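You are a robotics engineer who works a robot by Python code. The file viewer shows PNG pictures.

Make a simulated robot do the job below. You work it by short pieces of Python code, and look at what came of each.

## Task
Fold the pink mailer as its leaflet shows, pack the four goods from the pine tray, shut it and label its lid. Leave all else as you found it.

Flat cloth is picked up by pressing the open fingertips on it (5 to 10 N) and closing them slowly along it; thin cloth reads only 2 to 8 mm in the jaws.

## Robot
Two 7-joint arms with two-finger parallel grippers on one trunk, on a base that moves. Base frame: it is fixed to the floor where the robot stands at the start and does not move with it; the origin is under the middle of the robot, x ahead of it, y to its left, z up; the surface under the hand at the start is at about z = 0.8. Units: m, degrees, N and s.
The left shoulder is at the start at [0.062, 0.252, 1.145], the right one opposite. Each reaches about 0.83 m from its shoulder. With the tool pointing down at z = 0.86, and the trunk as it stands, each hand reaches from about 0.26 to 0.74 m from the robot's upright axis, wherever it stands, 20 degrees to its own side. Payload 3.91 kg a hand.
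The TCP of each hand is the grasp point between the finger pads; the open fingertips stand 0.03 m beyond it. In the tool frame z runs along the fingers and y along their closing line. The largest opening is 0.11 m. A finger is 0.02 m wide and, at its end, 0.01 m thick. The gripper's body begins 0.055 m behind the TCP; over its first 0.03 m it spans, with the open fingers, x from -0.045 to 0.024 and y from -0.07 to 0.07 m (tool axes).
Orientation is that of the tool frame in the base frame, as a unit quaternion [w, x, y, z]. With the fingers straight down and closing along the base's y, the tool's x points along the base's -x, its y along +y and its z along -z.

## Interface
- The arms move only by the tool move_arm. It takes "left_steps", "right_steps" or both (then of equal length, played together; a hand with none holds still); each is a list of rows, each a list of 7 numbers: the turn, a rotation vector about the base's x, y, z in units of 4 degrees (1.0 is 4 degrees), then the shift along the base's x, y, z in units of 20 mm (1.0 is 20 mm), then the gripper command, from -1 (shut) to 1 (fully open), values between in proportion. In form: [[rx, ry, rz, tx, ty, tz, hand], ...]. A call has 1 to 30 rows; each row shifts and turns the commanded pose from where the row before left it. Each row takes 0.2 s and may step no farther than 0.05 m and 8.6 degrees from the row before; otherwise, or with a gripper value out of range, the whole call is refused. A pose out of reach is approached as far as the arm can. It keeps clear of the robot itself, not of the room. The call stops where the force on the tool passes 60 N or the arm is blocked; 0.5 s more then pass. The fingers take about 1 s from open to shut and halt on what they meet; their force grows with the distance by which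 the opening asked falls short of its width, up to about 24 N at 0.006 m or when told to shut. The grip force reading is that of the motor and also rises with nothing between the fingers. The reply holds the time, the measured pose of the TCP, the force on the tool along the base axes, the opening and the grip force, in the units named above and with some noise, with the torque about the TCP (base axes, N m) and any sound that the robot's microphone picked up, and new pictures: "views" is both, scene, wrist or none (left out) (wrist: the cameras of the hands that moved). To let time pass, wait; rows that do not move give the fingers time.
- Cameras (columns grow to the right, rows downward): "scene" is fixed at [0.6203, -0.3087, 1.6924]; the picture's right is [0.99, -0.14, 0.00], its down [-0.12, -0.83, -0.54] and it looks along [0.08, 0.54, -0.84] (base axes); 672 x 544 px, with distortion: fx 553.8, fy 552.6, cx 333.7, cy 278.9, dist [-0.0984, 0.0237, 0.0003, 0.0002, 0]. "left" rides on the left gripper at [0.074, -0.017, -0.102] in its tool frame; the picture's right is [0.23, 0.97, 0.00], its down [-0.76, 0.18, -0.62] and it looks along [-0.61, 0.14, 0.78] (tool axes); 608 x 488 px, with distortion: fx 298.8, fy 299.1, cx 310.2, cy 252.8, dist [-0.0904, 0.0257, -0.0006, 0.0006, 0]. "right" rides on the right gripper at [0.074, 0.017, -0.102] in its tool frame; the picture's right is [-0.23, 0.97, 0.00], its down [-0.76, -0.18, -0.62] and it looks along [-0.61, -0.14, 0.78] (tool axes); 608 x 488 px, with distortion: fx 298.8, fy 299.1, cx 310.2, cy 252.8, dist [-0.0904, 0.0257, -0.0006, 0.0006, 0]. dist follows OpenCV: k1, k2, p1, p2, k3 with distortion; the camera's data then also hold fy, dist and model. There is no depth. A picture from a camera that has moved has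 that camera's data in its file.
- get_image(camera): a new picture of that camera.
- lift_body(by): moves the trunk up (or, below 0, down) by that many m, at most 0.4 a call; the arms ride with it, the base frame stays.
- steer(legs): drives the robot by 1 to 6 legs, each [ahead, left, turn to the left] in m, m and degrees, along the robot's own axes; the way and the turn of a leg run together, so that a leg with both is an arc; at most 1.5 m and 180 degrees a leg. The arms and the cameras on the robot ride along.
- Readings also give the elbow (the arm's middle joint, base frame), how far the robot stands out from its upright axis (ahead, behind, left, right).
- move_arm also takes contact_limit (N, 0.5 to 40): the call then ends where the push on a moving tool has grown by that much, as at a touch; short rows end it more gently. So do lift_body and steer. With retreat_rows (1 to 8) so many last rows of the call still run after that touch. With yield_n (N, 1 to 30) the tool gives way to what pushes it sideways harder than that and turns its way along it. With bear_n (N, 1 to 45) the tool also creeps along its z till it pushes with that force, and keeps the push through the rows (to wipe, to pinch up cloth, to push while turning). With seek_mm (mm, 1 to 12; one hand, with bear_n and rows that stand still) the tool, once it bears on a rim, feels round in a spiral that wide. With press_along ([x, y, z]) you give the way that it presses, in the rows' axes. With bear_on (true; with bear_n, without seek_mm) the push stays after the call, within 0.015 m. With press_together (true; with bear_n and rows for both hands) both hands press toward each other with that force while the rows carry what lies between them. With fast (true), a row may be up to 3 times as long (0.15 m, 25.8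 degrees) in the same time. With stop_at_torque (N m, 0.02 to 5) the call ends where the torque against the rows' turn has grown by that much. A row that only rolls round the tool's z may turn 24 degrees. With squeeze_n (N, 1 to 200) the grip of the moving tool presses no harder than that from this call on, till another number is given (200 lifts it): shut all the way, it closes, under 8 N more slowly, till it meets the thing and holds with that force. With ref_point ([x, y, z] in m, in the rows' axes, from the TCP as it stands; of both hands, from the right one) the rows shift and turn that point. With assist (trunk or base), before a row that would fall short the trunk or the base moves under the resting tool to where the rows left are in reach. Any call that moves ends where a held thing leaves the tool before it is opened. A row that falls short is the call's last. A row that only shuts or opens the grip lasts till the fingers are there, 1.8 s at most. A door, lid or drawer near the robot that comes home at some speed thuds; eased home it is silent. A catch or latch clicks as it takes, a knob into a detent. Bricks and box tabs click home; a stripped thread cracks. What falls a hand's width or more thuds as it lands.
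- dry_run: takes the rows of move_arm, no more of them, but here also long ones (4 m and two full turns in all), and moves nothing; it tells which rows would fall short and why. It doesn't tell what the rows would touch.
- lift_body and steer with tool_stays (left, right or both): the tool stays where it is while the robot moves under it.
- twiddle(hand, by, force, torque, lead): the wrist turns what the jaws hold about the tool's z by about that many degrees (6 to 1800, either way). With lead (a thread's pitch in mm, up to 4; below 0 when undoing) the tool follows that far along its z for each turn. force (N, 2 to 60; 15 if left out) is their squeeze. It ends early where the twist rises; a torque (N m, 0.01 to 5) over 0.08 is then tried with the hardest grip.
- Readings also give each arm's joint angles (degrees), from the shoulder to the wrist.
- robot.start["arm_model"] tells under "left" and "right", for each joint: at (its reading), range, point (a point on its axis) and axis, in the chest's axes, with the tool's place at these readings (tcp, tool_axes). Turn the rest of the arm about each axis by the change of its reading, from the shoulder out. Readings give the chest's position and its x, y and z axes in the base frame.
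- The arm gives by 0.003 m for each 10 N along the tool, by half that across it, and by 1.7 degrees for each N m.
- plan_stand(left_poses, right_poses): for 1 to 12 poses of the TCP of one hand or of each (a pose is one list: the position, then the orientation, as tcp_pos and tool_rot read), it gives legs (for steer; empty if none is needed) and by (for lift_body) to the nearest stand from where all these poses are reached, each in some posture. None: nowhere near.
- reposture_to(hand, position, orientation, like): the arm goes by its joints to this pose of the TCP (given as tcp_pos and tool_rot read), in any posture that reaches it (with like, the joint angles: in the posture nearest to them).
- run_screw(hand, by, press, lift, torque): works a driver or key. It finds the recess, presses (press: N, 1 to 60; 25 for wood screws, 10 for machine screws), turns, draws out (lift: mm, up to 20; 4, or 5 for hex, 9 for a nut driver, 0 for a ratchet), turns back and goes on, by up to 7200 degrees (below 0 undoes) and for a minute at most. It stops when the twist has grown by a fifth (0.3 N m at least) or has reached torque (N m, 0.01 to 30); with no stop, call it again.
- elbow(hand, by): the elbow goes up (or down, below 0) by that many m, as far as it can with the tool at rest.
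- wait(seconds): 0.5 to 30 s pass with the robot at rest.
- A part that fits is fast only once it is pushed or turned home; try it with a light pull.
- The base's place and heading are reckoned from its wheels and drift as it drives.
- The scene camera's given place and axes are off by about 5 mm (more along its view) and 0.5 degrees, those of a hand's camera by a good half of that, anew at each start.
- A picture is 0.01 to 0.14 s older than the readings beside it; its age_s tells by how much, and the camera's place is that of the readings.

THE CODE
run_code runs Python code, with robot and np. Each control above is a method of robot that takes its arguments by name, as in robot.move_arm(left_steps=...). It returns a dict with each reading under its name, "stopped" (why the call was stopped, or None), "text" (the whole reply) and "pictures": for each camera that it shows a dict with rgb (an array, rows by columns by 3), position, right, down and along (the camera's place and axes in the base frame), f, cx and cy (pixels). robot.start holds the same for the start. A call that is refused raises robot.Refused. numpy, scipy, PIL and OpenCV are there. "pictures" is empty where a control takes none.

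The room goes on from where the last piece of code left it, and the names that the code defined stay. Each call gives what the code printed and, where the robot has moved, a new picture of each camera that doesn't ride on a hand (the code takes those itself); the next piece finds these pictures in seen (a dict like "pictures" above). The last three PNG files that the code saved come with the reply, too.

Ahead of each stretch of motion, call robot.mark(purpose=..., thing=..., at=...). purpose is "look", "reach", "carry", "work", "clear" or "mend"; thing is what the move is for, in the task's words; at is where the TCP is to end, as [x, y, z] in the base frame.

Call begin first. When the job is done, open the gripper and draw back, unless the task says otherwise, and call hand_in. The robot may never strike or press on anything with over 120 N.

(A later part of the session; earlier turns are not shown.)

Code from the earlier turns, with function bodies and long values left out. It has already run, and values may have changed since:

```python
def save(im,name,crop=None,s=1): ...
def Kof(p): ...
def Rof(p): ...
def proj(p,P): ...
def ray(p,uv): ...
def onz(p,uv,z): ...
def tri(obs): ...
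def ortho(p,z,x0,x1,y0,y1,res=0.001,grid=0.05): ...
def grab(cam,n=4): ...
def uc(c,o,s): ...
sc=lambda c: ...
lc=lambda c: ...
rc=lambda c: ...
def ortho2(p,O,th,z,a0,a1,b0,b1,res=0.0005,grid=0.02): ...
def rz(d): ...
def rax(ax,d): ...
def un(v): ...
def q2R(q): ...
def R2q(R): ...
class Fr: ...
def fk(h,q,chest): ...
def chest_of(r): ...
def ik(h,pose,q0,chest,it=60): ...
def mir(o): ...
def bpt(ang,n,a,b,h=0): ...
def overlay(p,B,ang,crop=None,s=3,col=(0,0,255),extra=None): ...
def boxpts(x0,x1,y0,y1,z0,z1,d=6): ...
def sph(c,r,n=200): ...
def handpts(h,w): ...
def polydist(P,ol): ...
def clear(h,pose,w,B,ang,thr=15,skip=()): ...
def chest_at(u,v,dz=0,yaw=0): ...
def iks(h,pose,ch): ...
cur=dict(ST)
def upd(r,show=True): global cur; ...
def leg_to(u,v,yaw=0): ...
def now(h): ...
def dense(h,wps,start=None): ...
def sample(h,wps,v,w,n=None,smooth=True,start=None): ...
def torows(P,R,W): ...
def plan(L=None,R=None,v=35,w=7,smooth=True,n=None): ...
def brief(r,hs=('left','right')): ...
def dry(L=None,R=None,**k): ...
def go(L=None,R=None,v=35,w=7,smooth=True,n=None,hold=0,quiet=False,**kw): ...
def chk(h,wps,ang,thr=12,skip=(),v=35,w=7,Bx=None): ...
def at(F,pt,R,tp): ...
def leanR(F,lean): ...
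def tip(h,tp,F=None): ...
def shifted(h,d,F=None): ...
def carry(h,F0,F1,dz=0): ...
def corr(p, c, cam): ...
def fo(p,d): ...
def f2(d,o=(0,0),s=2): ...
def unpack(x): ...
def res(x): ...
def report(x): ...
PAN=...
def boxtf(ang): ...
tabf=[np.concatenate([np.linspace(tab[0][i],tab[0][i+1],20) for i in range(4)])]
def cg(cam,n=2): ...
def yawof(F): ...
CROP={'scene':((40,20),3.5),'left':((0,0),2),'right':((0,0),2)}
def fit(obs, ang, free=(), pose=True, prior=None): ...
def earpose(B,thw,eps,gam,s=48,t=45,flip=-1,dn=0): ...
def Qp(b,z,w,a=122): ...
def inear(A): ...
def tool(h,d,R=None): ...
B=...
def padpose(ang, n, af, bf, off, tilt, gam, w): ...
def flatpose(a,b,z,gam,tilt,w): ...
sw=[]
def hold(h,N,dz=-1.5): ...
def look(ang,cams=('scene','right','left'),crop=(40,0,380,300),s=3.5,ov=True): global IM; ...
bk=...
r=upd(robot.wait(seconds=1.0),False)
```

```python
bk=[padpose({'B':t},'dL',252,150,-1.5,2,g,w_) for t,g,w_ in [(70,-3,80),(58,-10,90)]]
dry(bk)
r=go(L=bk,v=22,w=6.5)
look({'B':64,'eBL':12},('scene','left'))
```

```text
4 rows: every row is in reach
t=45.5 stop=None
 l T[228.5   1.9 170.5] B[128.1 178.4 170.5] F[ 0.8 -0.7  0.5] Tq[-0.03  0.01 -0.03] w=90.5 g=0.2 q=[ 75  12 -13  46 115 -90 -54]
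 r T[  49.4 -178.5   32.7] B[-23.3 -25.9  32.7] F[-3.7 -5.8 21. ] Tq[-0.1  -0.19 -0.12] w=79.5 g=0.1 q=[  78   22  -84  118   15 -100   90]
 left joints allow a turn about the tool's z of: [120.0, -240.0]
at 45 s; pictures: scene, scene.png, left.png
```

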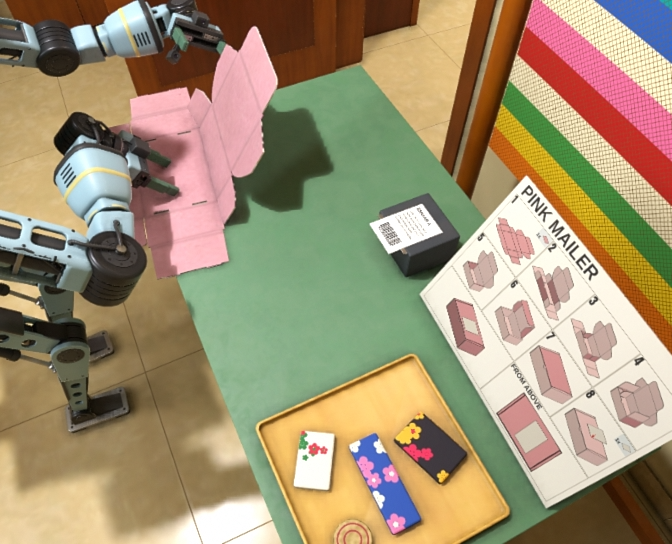

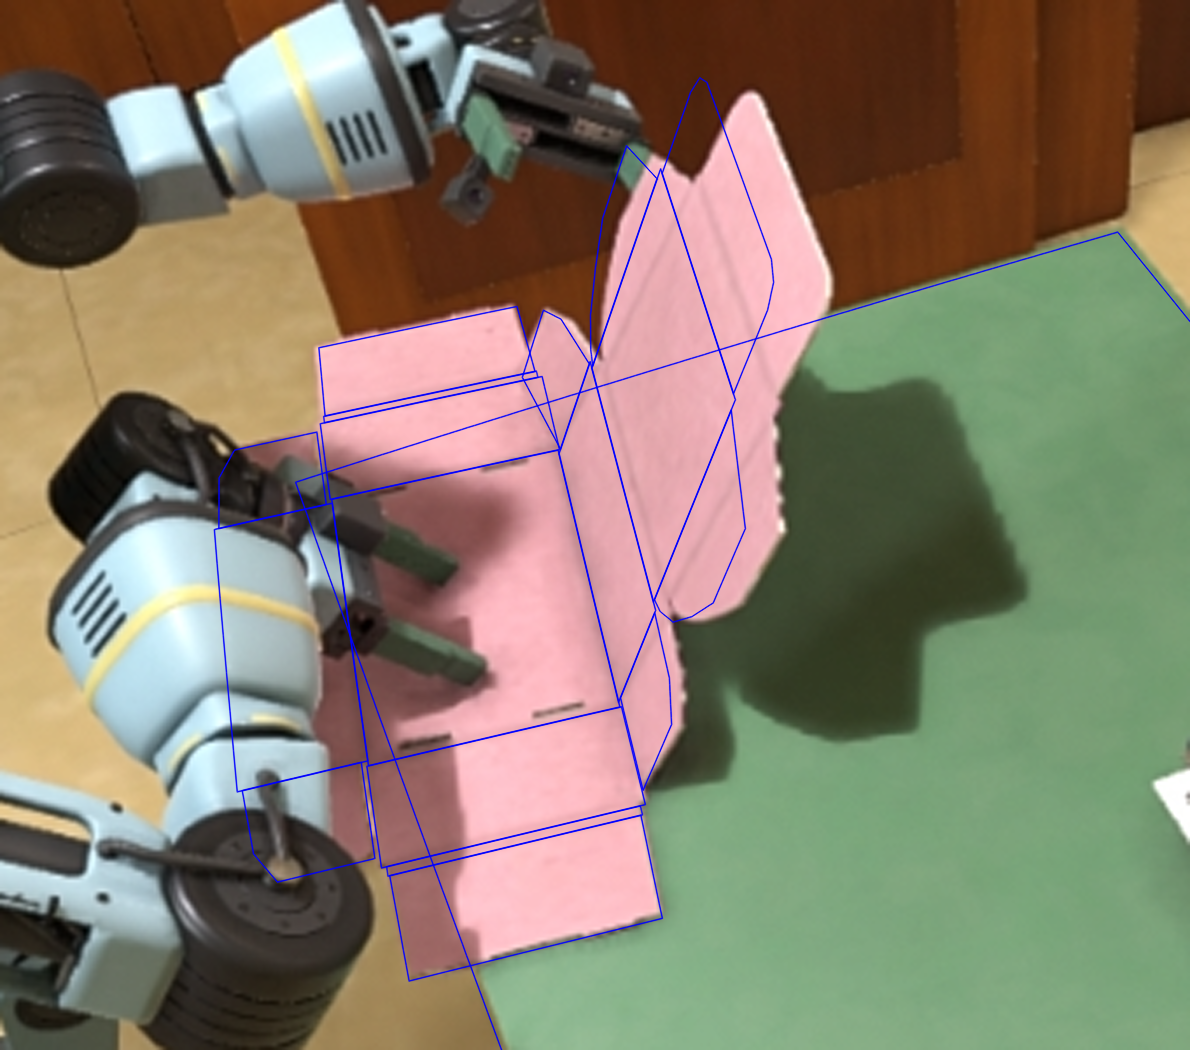

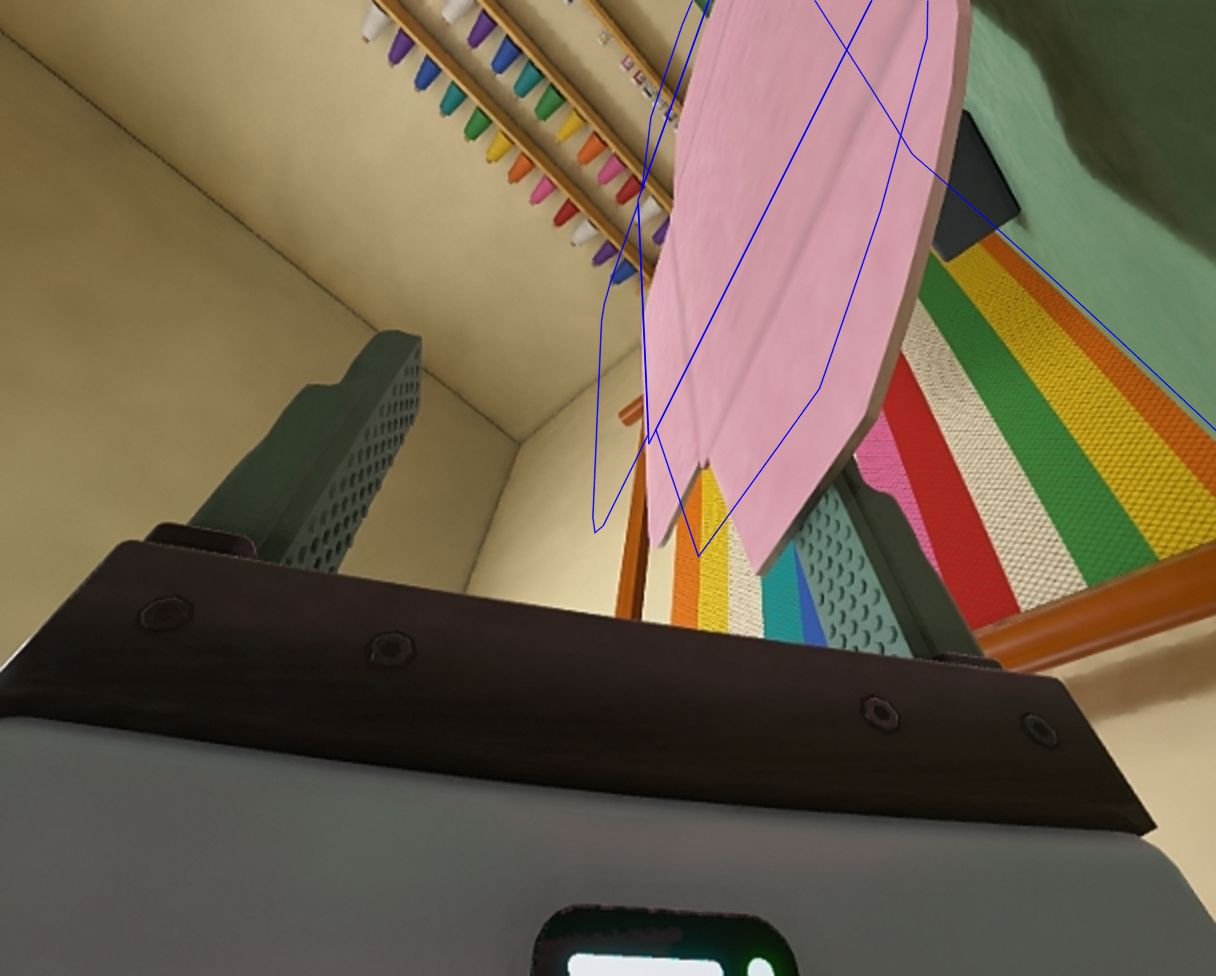

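```python
HZ=1.5
def boxtf(ang):
    tf={}
    for n,(par,hp,ax,o) in PAN.items():
        if par is None: tf[n]=(np.eye(3),np.array([0,0,1.5]));continue
        R,t=tf[par];Ri=rax(ax,ang.get(n,0));p=np.array([*hp,HZ])
        tf[n]=(R@Ri,R@(p-Ri@p)+t)
    return tf
_,A=fit([('scene','dR',(270.6,-175),(780,527)),('scene','dL',(270.6,175),(650,153)),('scene','lid',(299,-107),(777,405)),('scene','lid',(299,107),(694,180)),('scene','tuck',(366,-96),(828,282)),('scene','tuck',(366,96),(750,92)),('scene','B',(152,107),(600,358)),('scene','B',(152,-107),(672,610)),('scene','eBL',(135,187),(548,310)),('scene','eBR',(135,-187),(683,725)),
('left','dL',(270.6,175),(757,574)),('left','dL',(218,175),(866,417)),('left','lid',(299,107),(705,463)),('left','tuck',(366,96),(655,545))],{'B':56,'lid':1,'eBL':12},('B','lid','tuck','eBL','dL'),pose=False)
R,t=boxtf(A)['dL'];print((tip('left',(0,45.2,30))-t)@R,(tip('left',(0,45.2,5))-t)@R)
save(IM['left'],'left.png',(330,150,520,330),6)
```

```text
pose [  76.1 -156.2   -8.3] {'B': np.float64(57.4), 'lid': np.float64(1.3), 'tuck': np.float64(-1.0), 'eBL': np.float64(15.2), 'dL': np.float64(2.7)} res [-0.2  2.   0.7 -0.9 -1.3  0.4  0.6 -1.6 -0.8  4.4 -0.9 -0.9  1.9  4.7 -2.  -3.2  0.1 -0.8 -0.3 -0.5 -0.1 -2.2  0.3 -2.8  0.5 -2.2  1.1 -0.1]
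[250.793 150.274  -2.821] [246.421 174.887  -3.111]
at 45 s; pictures: left.png
```

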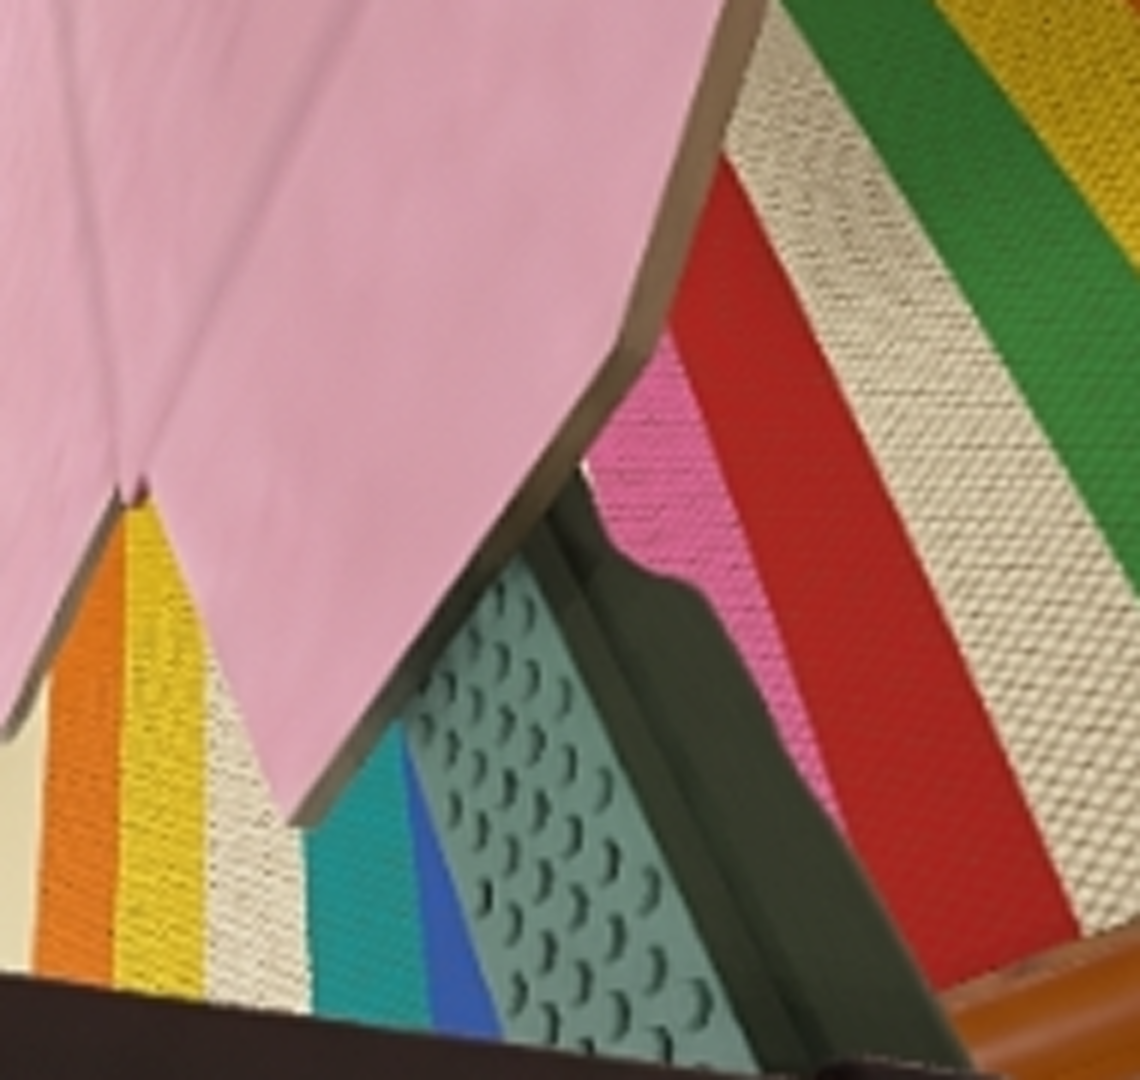

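```python
def dirR(yaw,el,roll,F=None):
    # tool heading yaw (deg from +a, toward +b), pointing el below level; roll 0: y down, +: y turns as the back wall does for a right-pointing tool
    F=F or B;y_=np.radians(yaw);e=np.radians(el);z=np.array([np.cos(y_)*np.cos(e),np.sin(y_)*np.cos(e),-np.sin(e)])
    y=np.array([0,0,-1.]);y=un(y-z*(y@z));y=rax(z,roll)@y
    return F.rot(z,y)
def place(ang,n,af,bf,Rt,pts,ref,gap=0):
    # put tool point ref over flat point (af,bf) of panel n, so that the nearest of pts (within the outline) just touches its outer face
    R,t=boxtf(ang)[n];M=R.T@B.R.T@Rt
    Q=(pts-np.array(ref))@M.T+[af,bf,0]
    ins=polydist(Q*[1,1,0],PAN[n][3])<0.01
    if not ins.any(): ins[:]=True
    dz=-1.5-gap-Q[ins,2].max()
    return at(B,R@np.array([af,bf,dz])+t,Rt,ref)
def lidp(thw,ld,dl,af,bf,yaw,el,roll,w=110,gap=0):
    an={'B':thw,'lid':ld,'dL':dl,'eBL':10}
    return (*place(an,'dL',af,bf,dirR(yaw,el,roll),handpts('left',w)['f+'],(0,w/2+5,30),gap),w),an
P,R=now('left');print(B.R.T@R)
KD=[(46,0,1,250,150,-66,-6,36,100),(35,-1,0,248,150,-58,0,20,110)]
KU=[(50,1,2,246,146,-64,0,18),(70,4,4,243,142,-72,0,14),(90,7,6,238,138,-80,4,8),(110,11,7,233,136,-85,14,0),(130,11,7,229,135,-86,28,0),(150,11,7,226,135,-86,40,0),(166,11,6,225,135,-86,46,0)]
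q=cur['left_joint angles']
RH=B.rot((0,np.sin(np.radians(28)),-np.cos(np.radians(28))),(-1,0,0));print(B.R.T@RH)
hp=(*at(B,(16,-218,4),RH,(10,0,30)),86)
for kp in KD+KU:
    po,an=lidp(*kp);q,e=ik('left',po,q,chest_of(cur),60)
    print(kp[0],B.inv(po[0]).round(),q.round(),round(e),clear('left',po,po[2],B,an,20),clear('right',hp,86,B,an,25,skip=('iR','tR','oR')))
hw=[(*shifted('right',(0,-3,14)),80),(*at(B,(5,-130,30),B.rot((0.3,0.3,-0.9),(-0.8,0.6,0)),(10,0,30)),84),(*at(B,(16,-216,14),RH,(10,0,30)),86),hp]
chk('right',hw,{'B':38});dry(R=hw);dry([lidp(*k)[0] for k in KD+KU])
```

```text
[[-0.515  0.849  0.121]
 [-0.175  0.034 -0.984]
 [-0.839 -0.528  0.131]]
[[-0.    -1.     0.   ]
 [-0.883 -0.     0.469]
 [-0.469  0.    -0.883]]
46 [163. 169. 160.] [ 69.  11. -11.  57. 109. -70. -29.] 0 {'f+:dL': 1} {'f+:table': 4, 'f-:table': 4, 'f-:eBR': 19}
35 [195. 165. 141.] [ 70.  10. -14.  55. 103. -61. -11.] 0 {'f+:dL': 1} {'f+:table': 4, 'f-:table': 4, 'f-:eBR': 19}
50 [171. 166. 178.] [ 70.  12. -14.  63. 103. -66.  -3.] 0 {'f+:dL': 2} {'f+:table': 4, 'f-:table': 4, 'f-:eBR': 18}
70 [122. 167. 215.] [ 68.  16. -14.  73. 106. -73.   9.] 0 {'f+:dL': 2} {'f+:table': 4, 'f-:table': 4, 'f-:eBR': 17}
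90 [ 64. 163. 228.] [ 65.  21. -15.  85. 109. -78.  22.] 0 {'f+:dL': 1} {'f+:table': 4, 'f-:table': 4, 'f-:eBR': 15}
110 [ 15. 152. 215.] [ 64.  28. -21.  95. 108. -80.  35.] 0 {'f+:dL': 2} {'f+:table': 4, 'f-:table': 4, 'f-:eBR': 14}
130 [-28. 135. 184.] [ 63.  35. -29. 107. 100. -78.  43.] 0 {'f+:dL': 2} {'f+:table': 4, 'f-:table': 4, 'f-:eBR': 13}
150 [-58. 120. 136.] [ 64.  39. -38. 114.  91. -77.  49.] 0 {'f+:dL': 1} {'f+:table': 4, 'f-:table': 4, 'f-:eBR': 13}
166 [-70. 113.  92.] [ 63.  40. -45. 115.  84. -74.  51.] 0 {'f+:dL': 1} {'f+:table': 4, 'f-:table': 4, 'f-:eBR': 14}
right 17 {'f+:table': (4, 16), 'f+:tR': (10, 16), 'f+:iR': (3, 16), 'f-:table': (4, 16), 'f-:tR': (10, 16), 'f-:iR': (3, 16)}
17 rows: every row is in reach
22 rows: every row is in reach
at 45 s; pictures: scene
```

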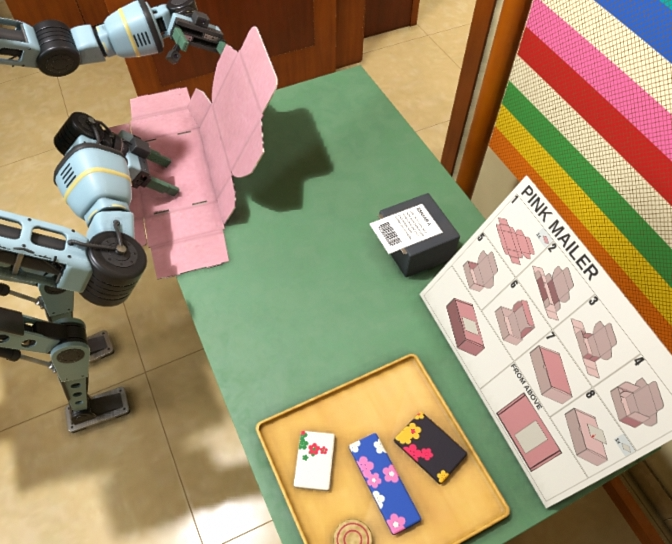

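```python
wl=[lidp(*k)[0] for k in KD]
robot.mark(purpose='clear',thing='pink mailer, back wall',at=wl[-1][0].tolist())
r=go(L=wl,v=22)
look({'B':40,'lid':-1,'eBL':12},('scene','left'))
```

```text
t=47.4 stop=None
 l T[293.6 -22.5 142.3] B[196.  163.6 142.3] F[-0.1  0.6  0.6] Tq[ 0.01 -0.    0.01] w=108.3 g=0.1 q=[ 71  12 -18  55 106 -58 -12]
 r T[  49.4 -178.4   32.7] B[-23.3 -25.8  32.7] F[-1.2 -4.9 21.2] Tq[-0.09 -0.15 -0.04] w=79.5 g=0.0 q=[  78   22  -84  118   15 -100   90]
 left joints allow a turn about the tool's z of: [160.0, -190.0]
at 47 s; pictures: scene, scene.png, left.png
```

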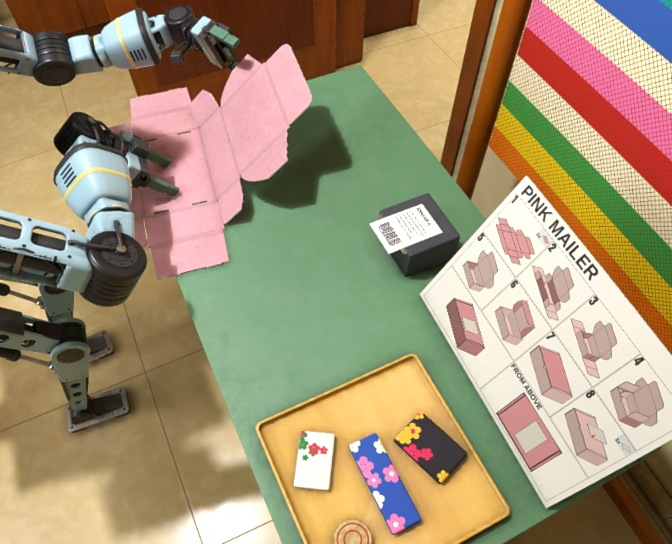

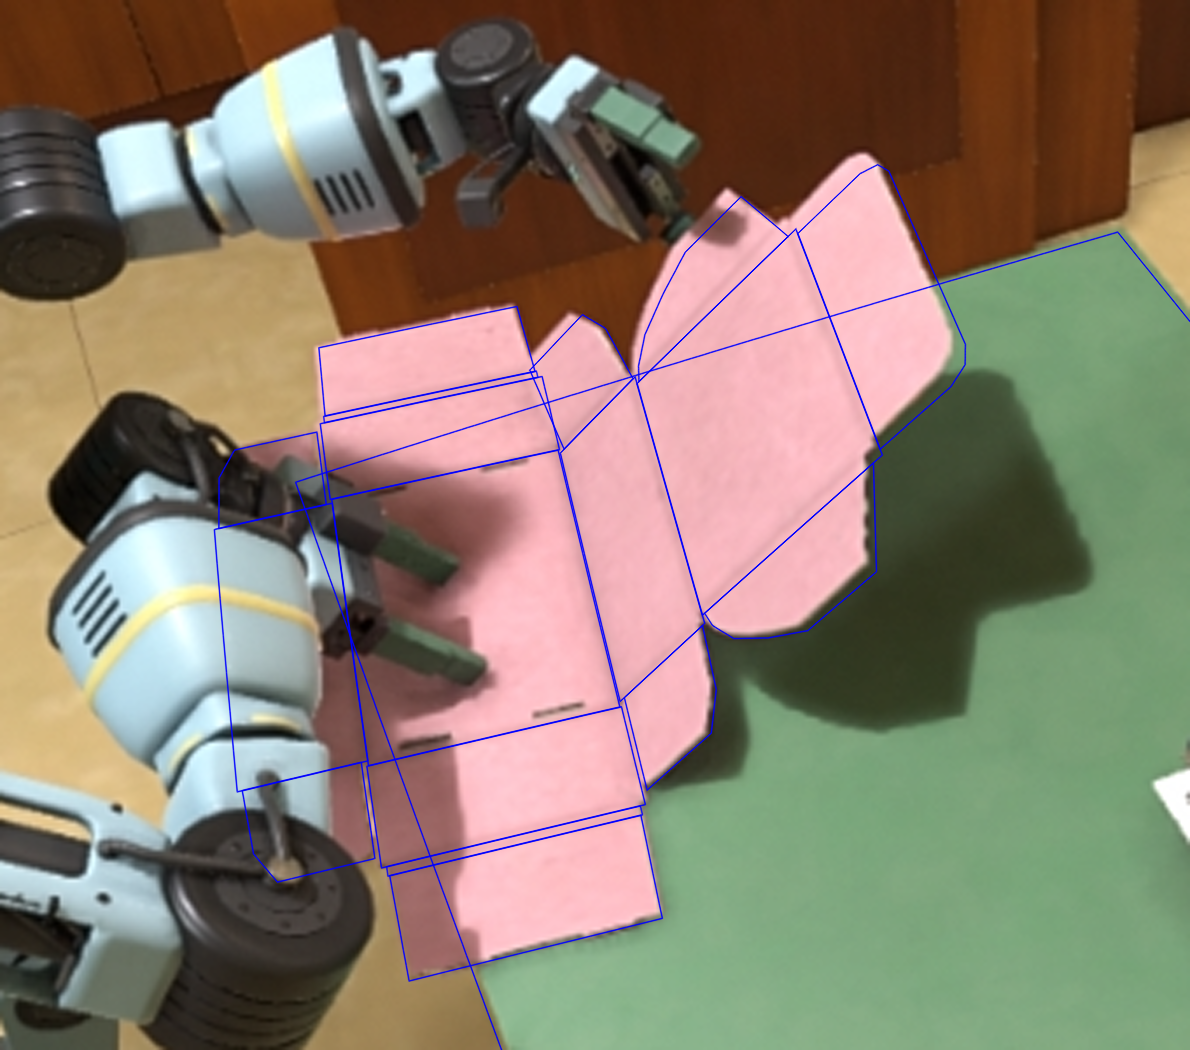

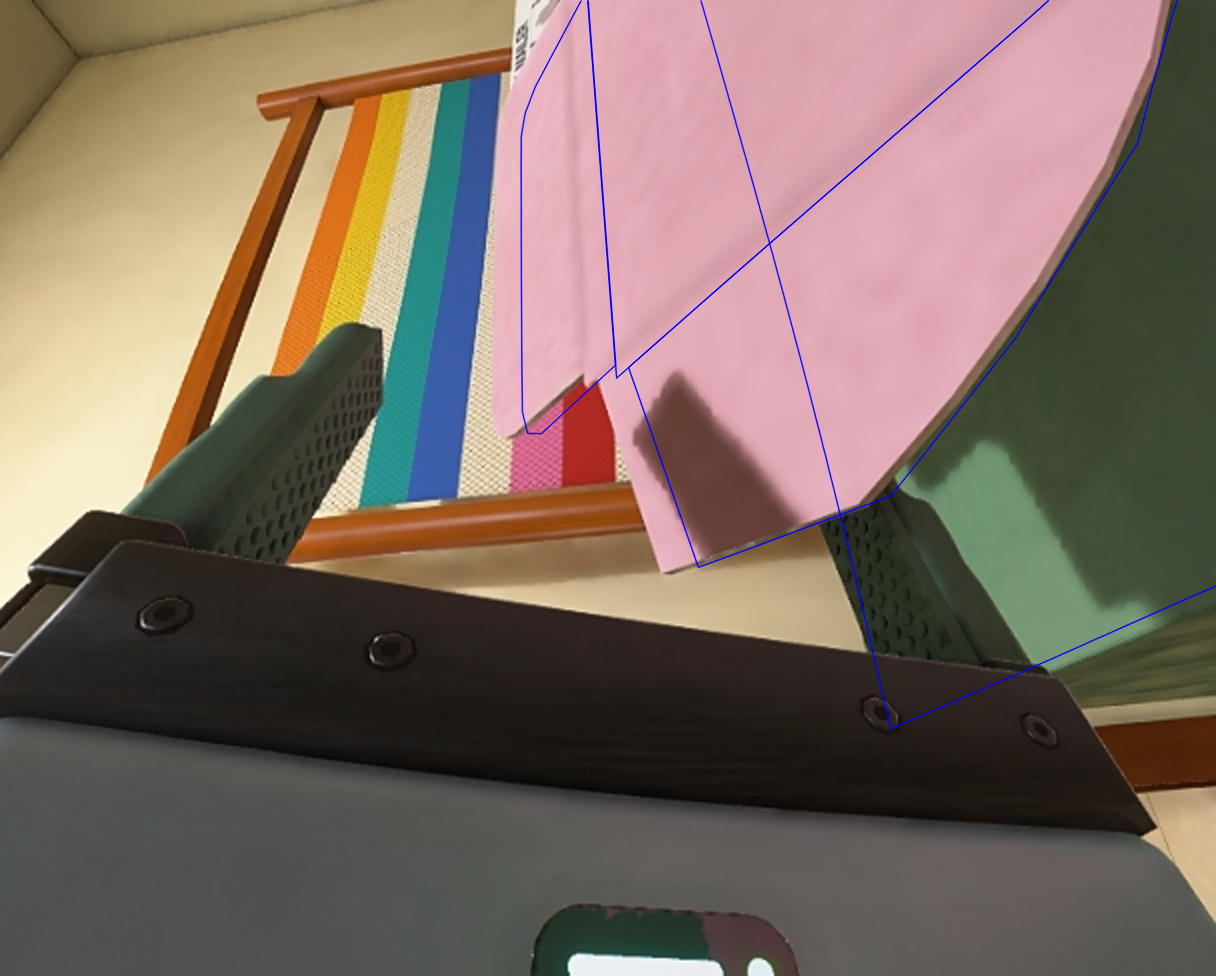

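```python
robot.mark(purpose='reach',thing='pink mailer, hold it by the right side wall',at=hp[0].tolist())
r=go(R=hw,v=30)
r=hold('right',30,-3.5);brief(r)
wu=[lidp(*k)[0] for k in KU]
robot.mark(purpose='work',thing='pink mailer, back wall',at=wu[-1][0].tolist())
r=go(L=wu[:5],v=24)
look({'B':130,'lid':11,'dL':7,'eBL':10})
```

```text
t=51.4 stop=None
 l T[293.3 -21.4 140.8] B[195.6 164.6 140.8] F[-0.  -0.1  0.2] Tq[-0.03  0.01 -0.02] w=108.3 g=0.0 q=[ 71  11 -18  55 107 -59 -12]
 r T[  60.4 -377.3   33.7] B[  16.2 -221.    33.7] F[-1.5  3.4 19.3] Tq[ 0.23  0.22 -0.17] w=88.4 g=4.8 q=[ 90  63 -82 108  93 -57 -44]
 right joints allow a turn about the tool's z of: [210.0, -120.0]
t=52.2 stop=None
 l T[292.4 -22.4 140.5] B[194.8 163.5 140.5] F[ 0.4  0.  -0.9] Tq[-0.01 -0.01 -0.02] w=108.3 g=0.1 q=[ 71  11 -18  55 107 -59 -12]
 r T[  60.4 -377.4   33.5] B[  16.2 -221.1   33.5] F[-2.3  2.5 30.8] Tq[ 0.23  0.34 -0.18] w=88.4 g=4.9 q=[ 89  63 -82 108  93 -57 -44]
 right joints allow a turn about the tool's z of: [210.0, -120.0]
t=55.6 stop=None
 l T[ 69.4 -17.5 185. ] B[-26.6 136.3 185. ] F[ 2.   1.3 -0.4] Tq[ 0.1  -0.07  0.  ] w=108.3 g=0.0 q=[ 65  36 -31 107 101 -77  43]
 r T[  60.4 -377.4   33.5] B[  16.2 -221.1   33.5] F[-3.3  3.2 29.9] Tq[ 0.22  0.29 -0.14] w=88.0 g=4.4 q=[ 89  63 -82 108  93 -57 -44]
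 left joints allow a turn about the tool's z of: [210.0, -130.0]
at 56 s; pictures: scene, scene.png, right.png, left.png
```

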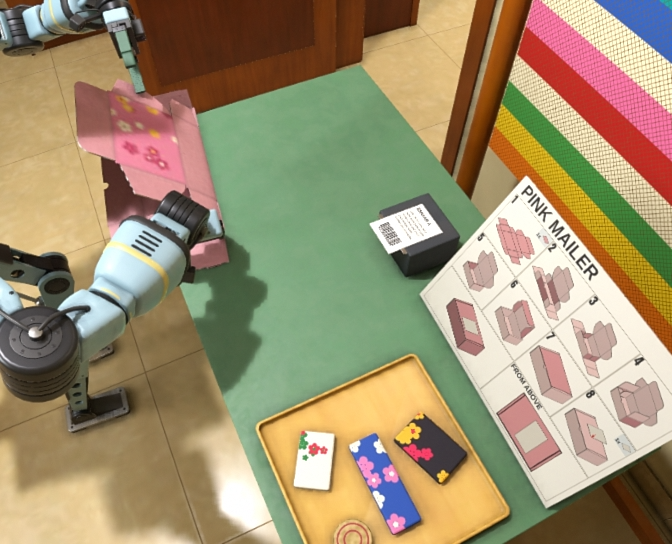

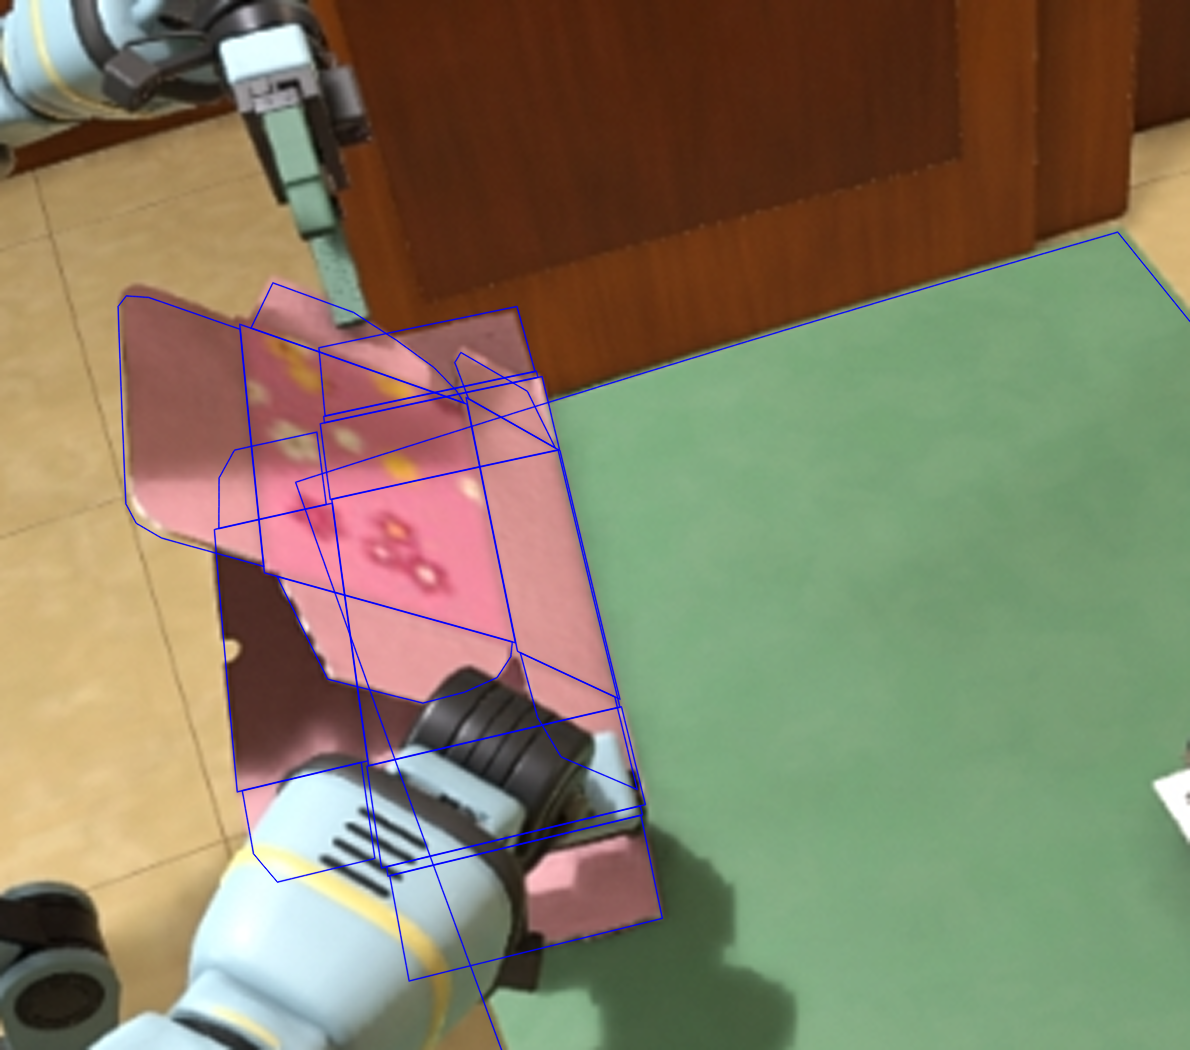

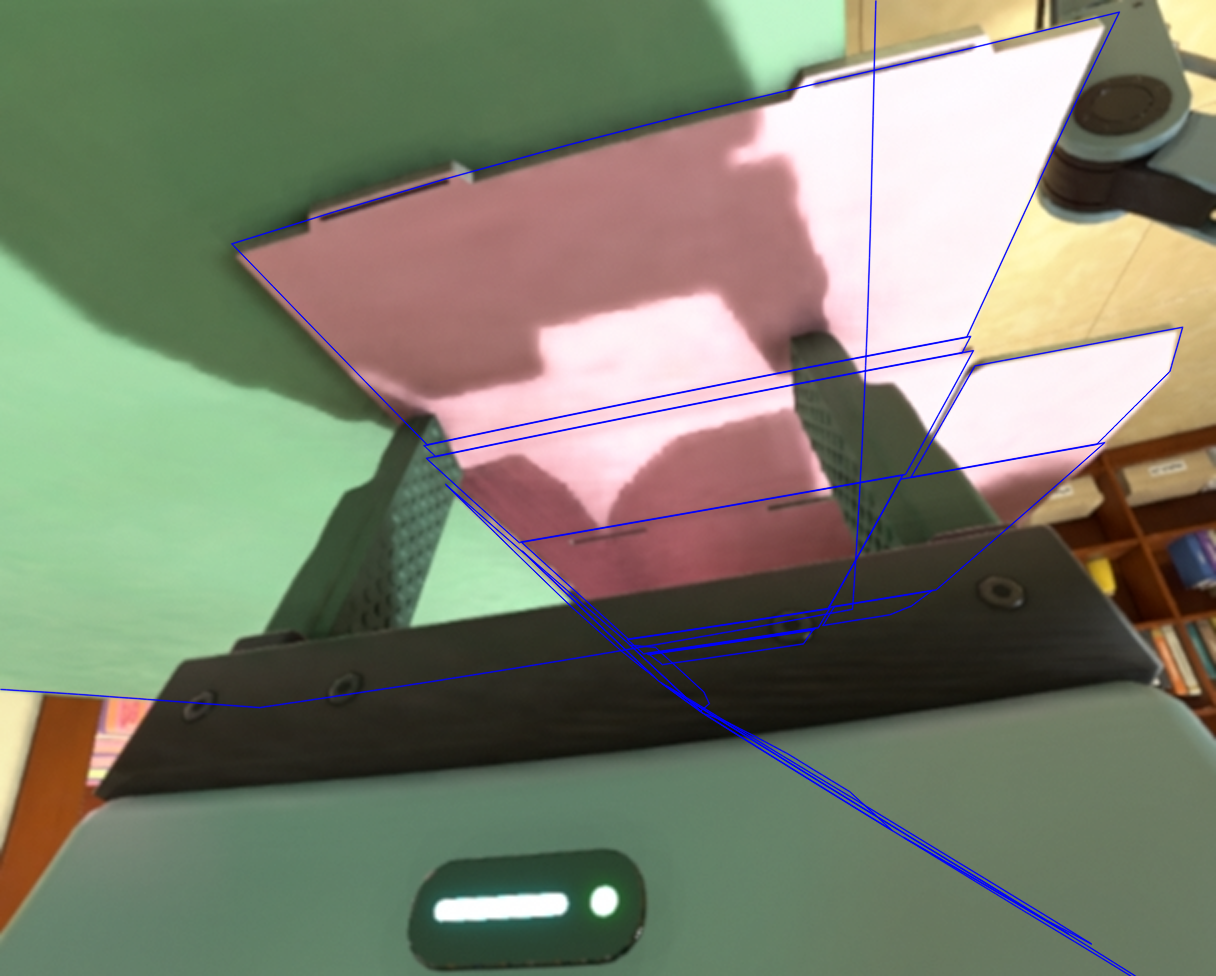

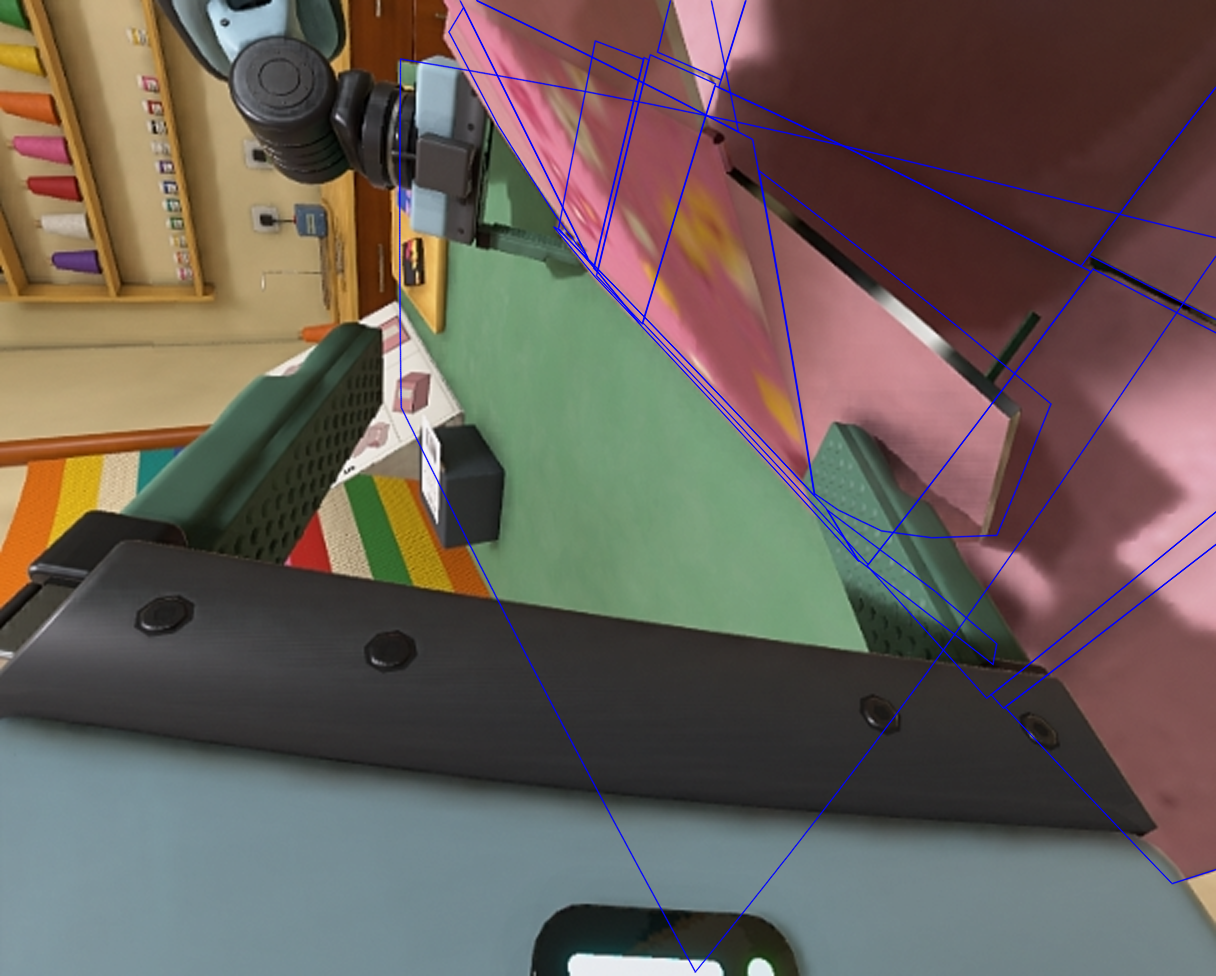

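```python
r=go(L=wu[5:],v=20)
fin=lidp(180,0,0,222,135,-86,46,0)[0]
print(B.inv(fin[0])-B.inv(now('left')[0]))
r=go(L=[fin],v=5,contact_limit=6)
look({'B':174,'lid':6,'dL':3,'eBL':3})
```

```text
t=57.4 stop=None
 l T[ 22.4 -34.3  92.3] B[-70.7 113.   92.3] F[1.8 1.4 4.8] Tq[ 0.23 -0.23 -0.06] w=107.9 g=0.2 q=[ 61  38 -42 116  82 -77  51]
 r T[  60.5 -377.3   33.5] B[  16.3 -221.    33.5] F[-1.3  1.4 29.7] Tq[0.19 0.38 0.37] w=88.0 g=5.2 q=[ 90  63 -82 107  94 -57 -45]
 left joints allow a turn about the tool's z of: [220.0, -120.0]
[  1.326  -0.265 -19.567]
t=58.6 stop=stopped in row 3 (left hand): the force on the tool changed by as much as was asked; the commanded pose now lies on the row's line, as far along as the tool got
 l T[ 22.2 -34.4  90.7] B[-70.8 112.8  90.7] F[0.5 0.8 3.2] Tq[ 0.15 -0.07  0.01] w=109.8 g=0.1 q=[ 61  38 -42 115  82 -77  50]
 r T[  60.5 -377.3   33.5] B[  16.3 -221.    33.5] F[-1.7  2.7 29.2] Tq[0.22 0.36 0.4 ] w=88.0 g=4.4 q=[ 90  63 -82 107  94 -57 -45]
 left joints allow a turn about the tool's z of: [220.0, -120.0]
 stopped in row 3 (left hand): the force on the tool changed by as much as was asked; the commanded pose now lies on the row's line, as far along as the tool got
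at 59 s; pictures: scene, scene.png, right.png, left.png
```

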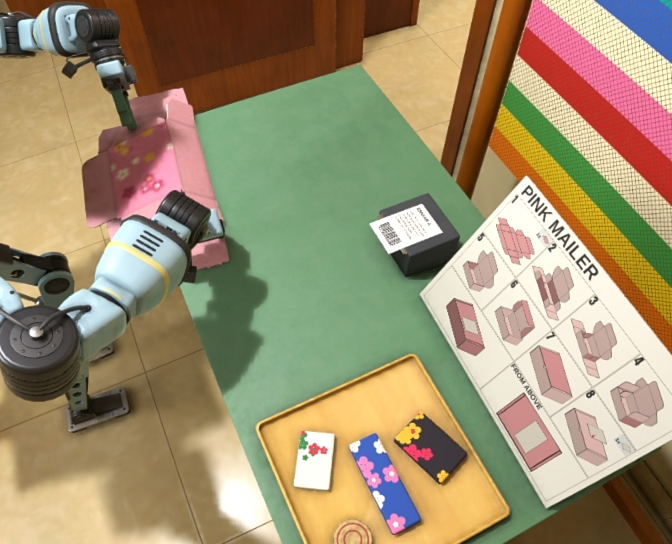

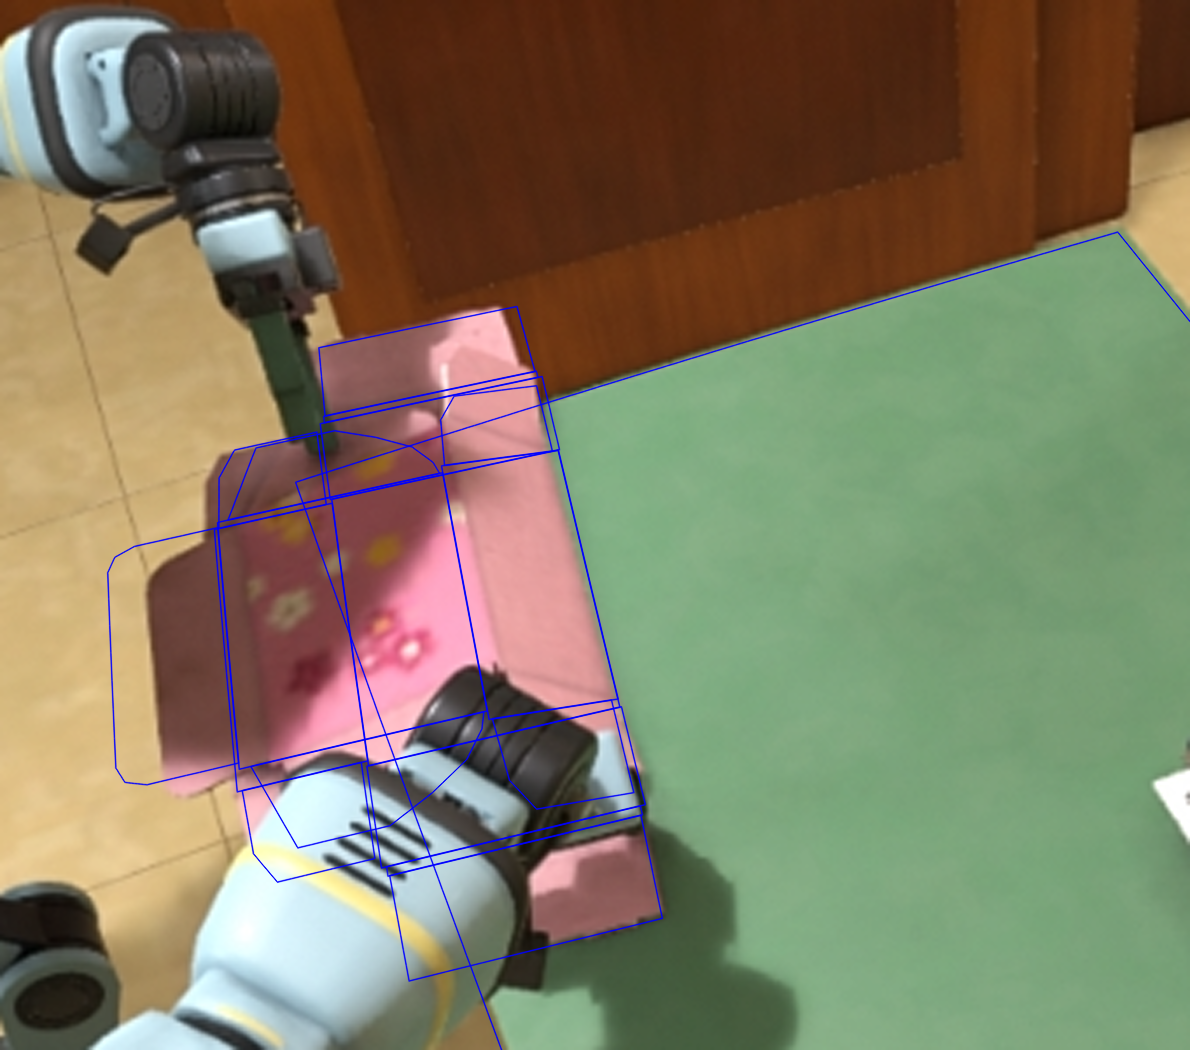

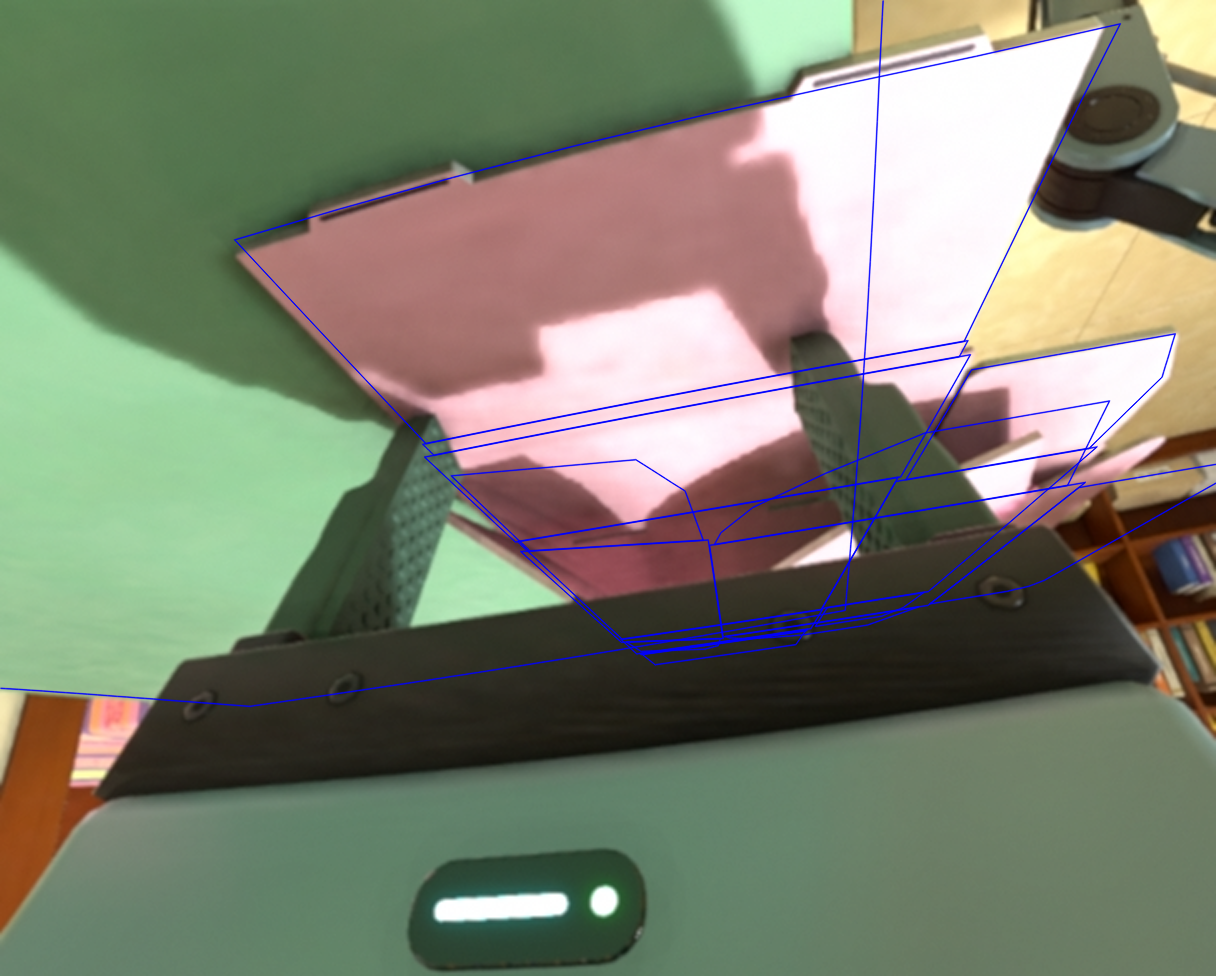

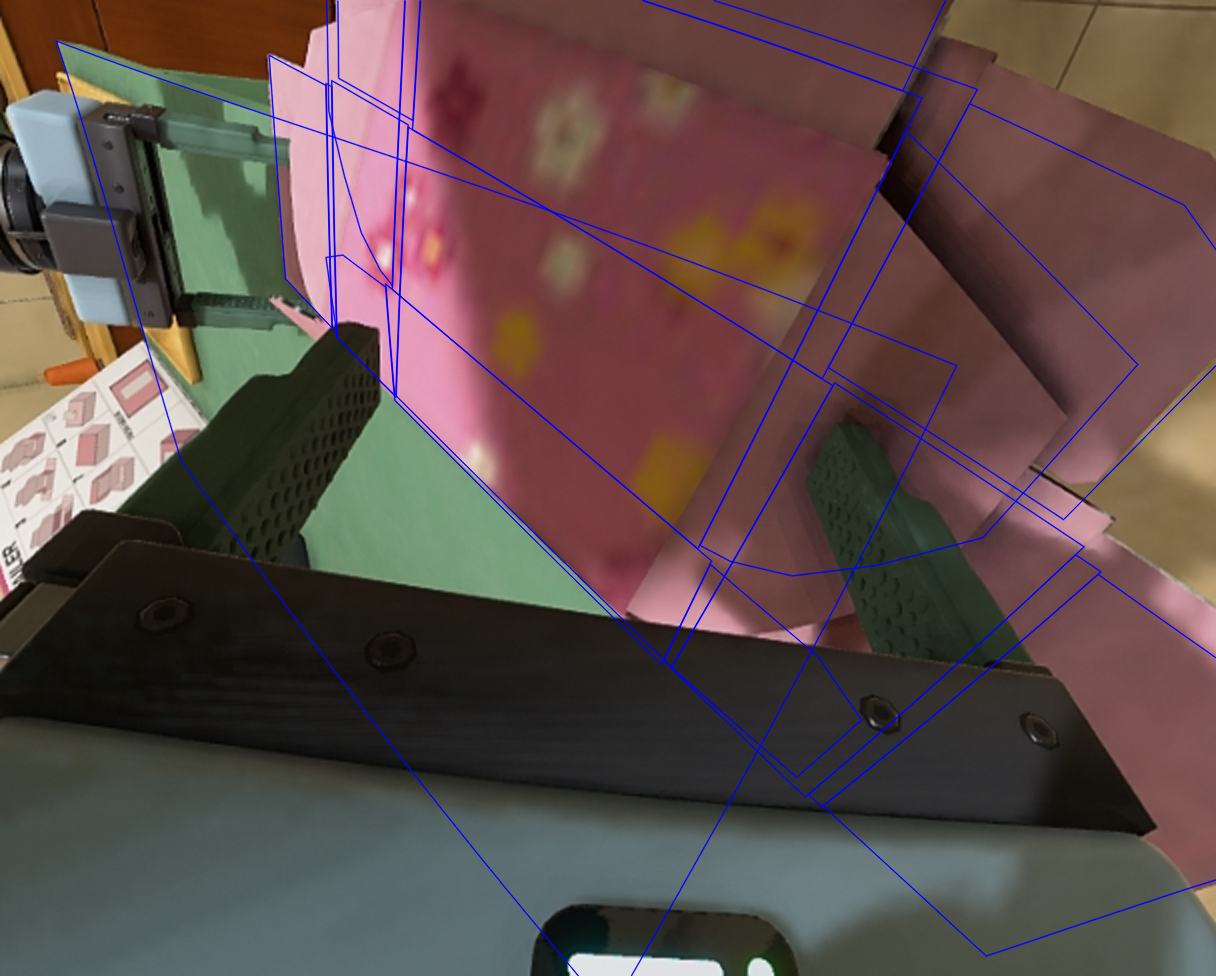

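```python
save(overlay(IM['scene'],None,{},(40,60,280,300),5),'scene.png');save(overlay(IM['left'],None,{},None,2),'left.png')
B2,A=fit([('left','lid',(299,107,-1.3),(886,156)),('left','dL',(270.6,175,-1.3),(1068,415)),('left','B',(152,107,-1.3),(627,612)),('left','dR',(270.6,-175,-1.3),(311,30)),('left','F',(-153,113.8),(993,52)),('left','oL',(-76.5,195.2),(1112,518)),('left','eFL',(-147.5,162.5),(1208,152)),
('scene','tuck',(366,96),(151,578)),('scene','tuck',(366,-96),(170,791)),('scene','iL',(70.7,276.5),(500,308)),('scene','iR',(70.7,-276.5),(662,917)),('scene','B',(152,-107),(497,672)),('scene','eBL',(135,187),(452,347)),('right','dR',(270.6,-175),(1036,436)),('right','iR',(70.7,-276.5),(238,254)),('right','iR',(-70.7,-276.5),(1102,25)),('right','eFR',(-135,-187),(1174,336))],{'B':140,'lid':45,'dL':3,'eBL':3},('B','lid','tuck','dL','eBL','F'))
```

```text
pose [  72.1 -153.8   -6.8] {'B': np.float64(142.4), 'lid': np.float64(53.3), 'tuck': np.float64(-2.1), 'dL': np.float64(20.0), 'eBL': np.float64(-5.4), 'F': np.float64(-1.0)} res [-0.1  0.9  0.5 -2.9 -1.8  2.7 -0.3  0.2 -2.  -0.7 -0.8  1.6  0.7  0.4 -0.5 -1.5  0.5  2.2  0.  -1.3  1.1 -2.8 -0.6 -4.9 -0.  -0.   4.2 -3.  -0.5  3.   0.7
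  2.8  0.6 -1.7]
at 59 s; pictures: scene.png, left.png
```

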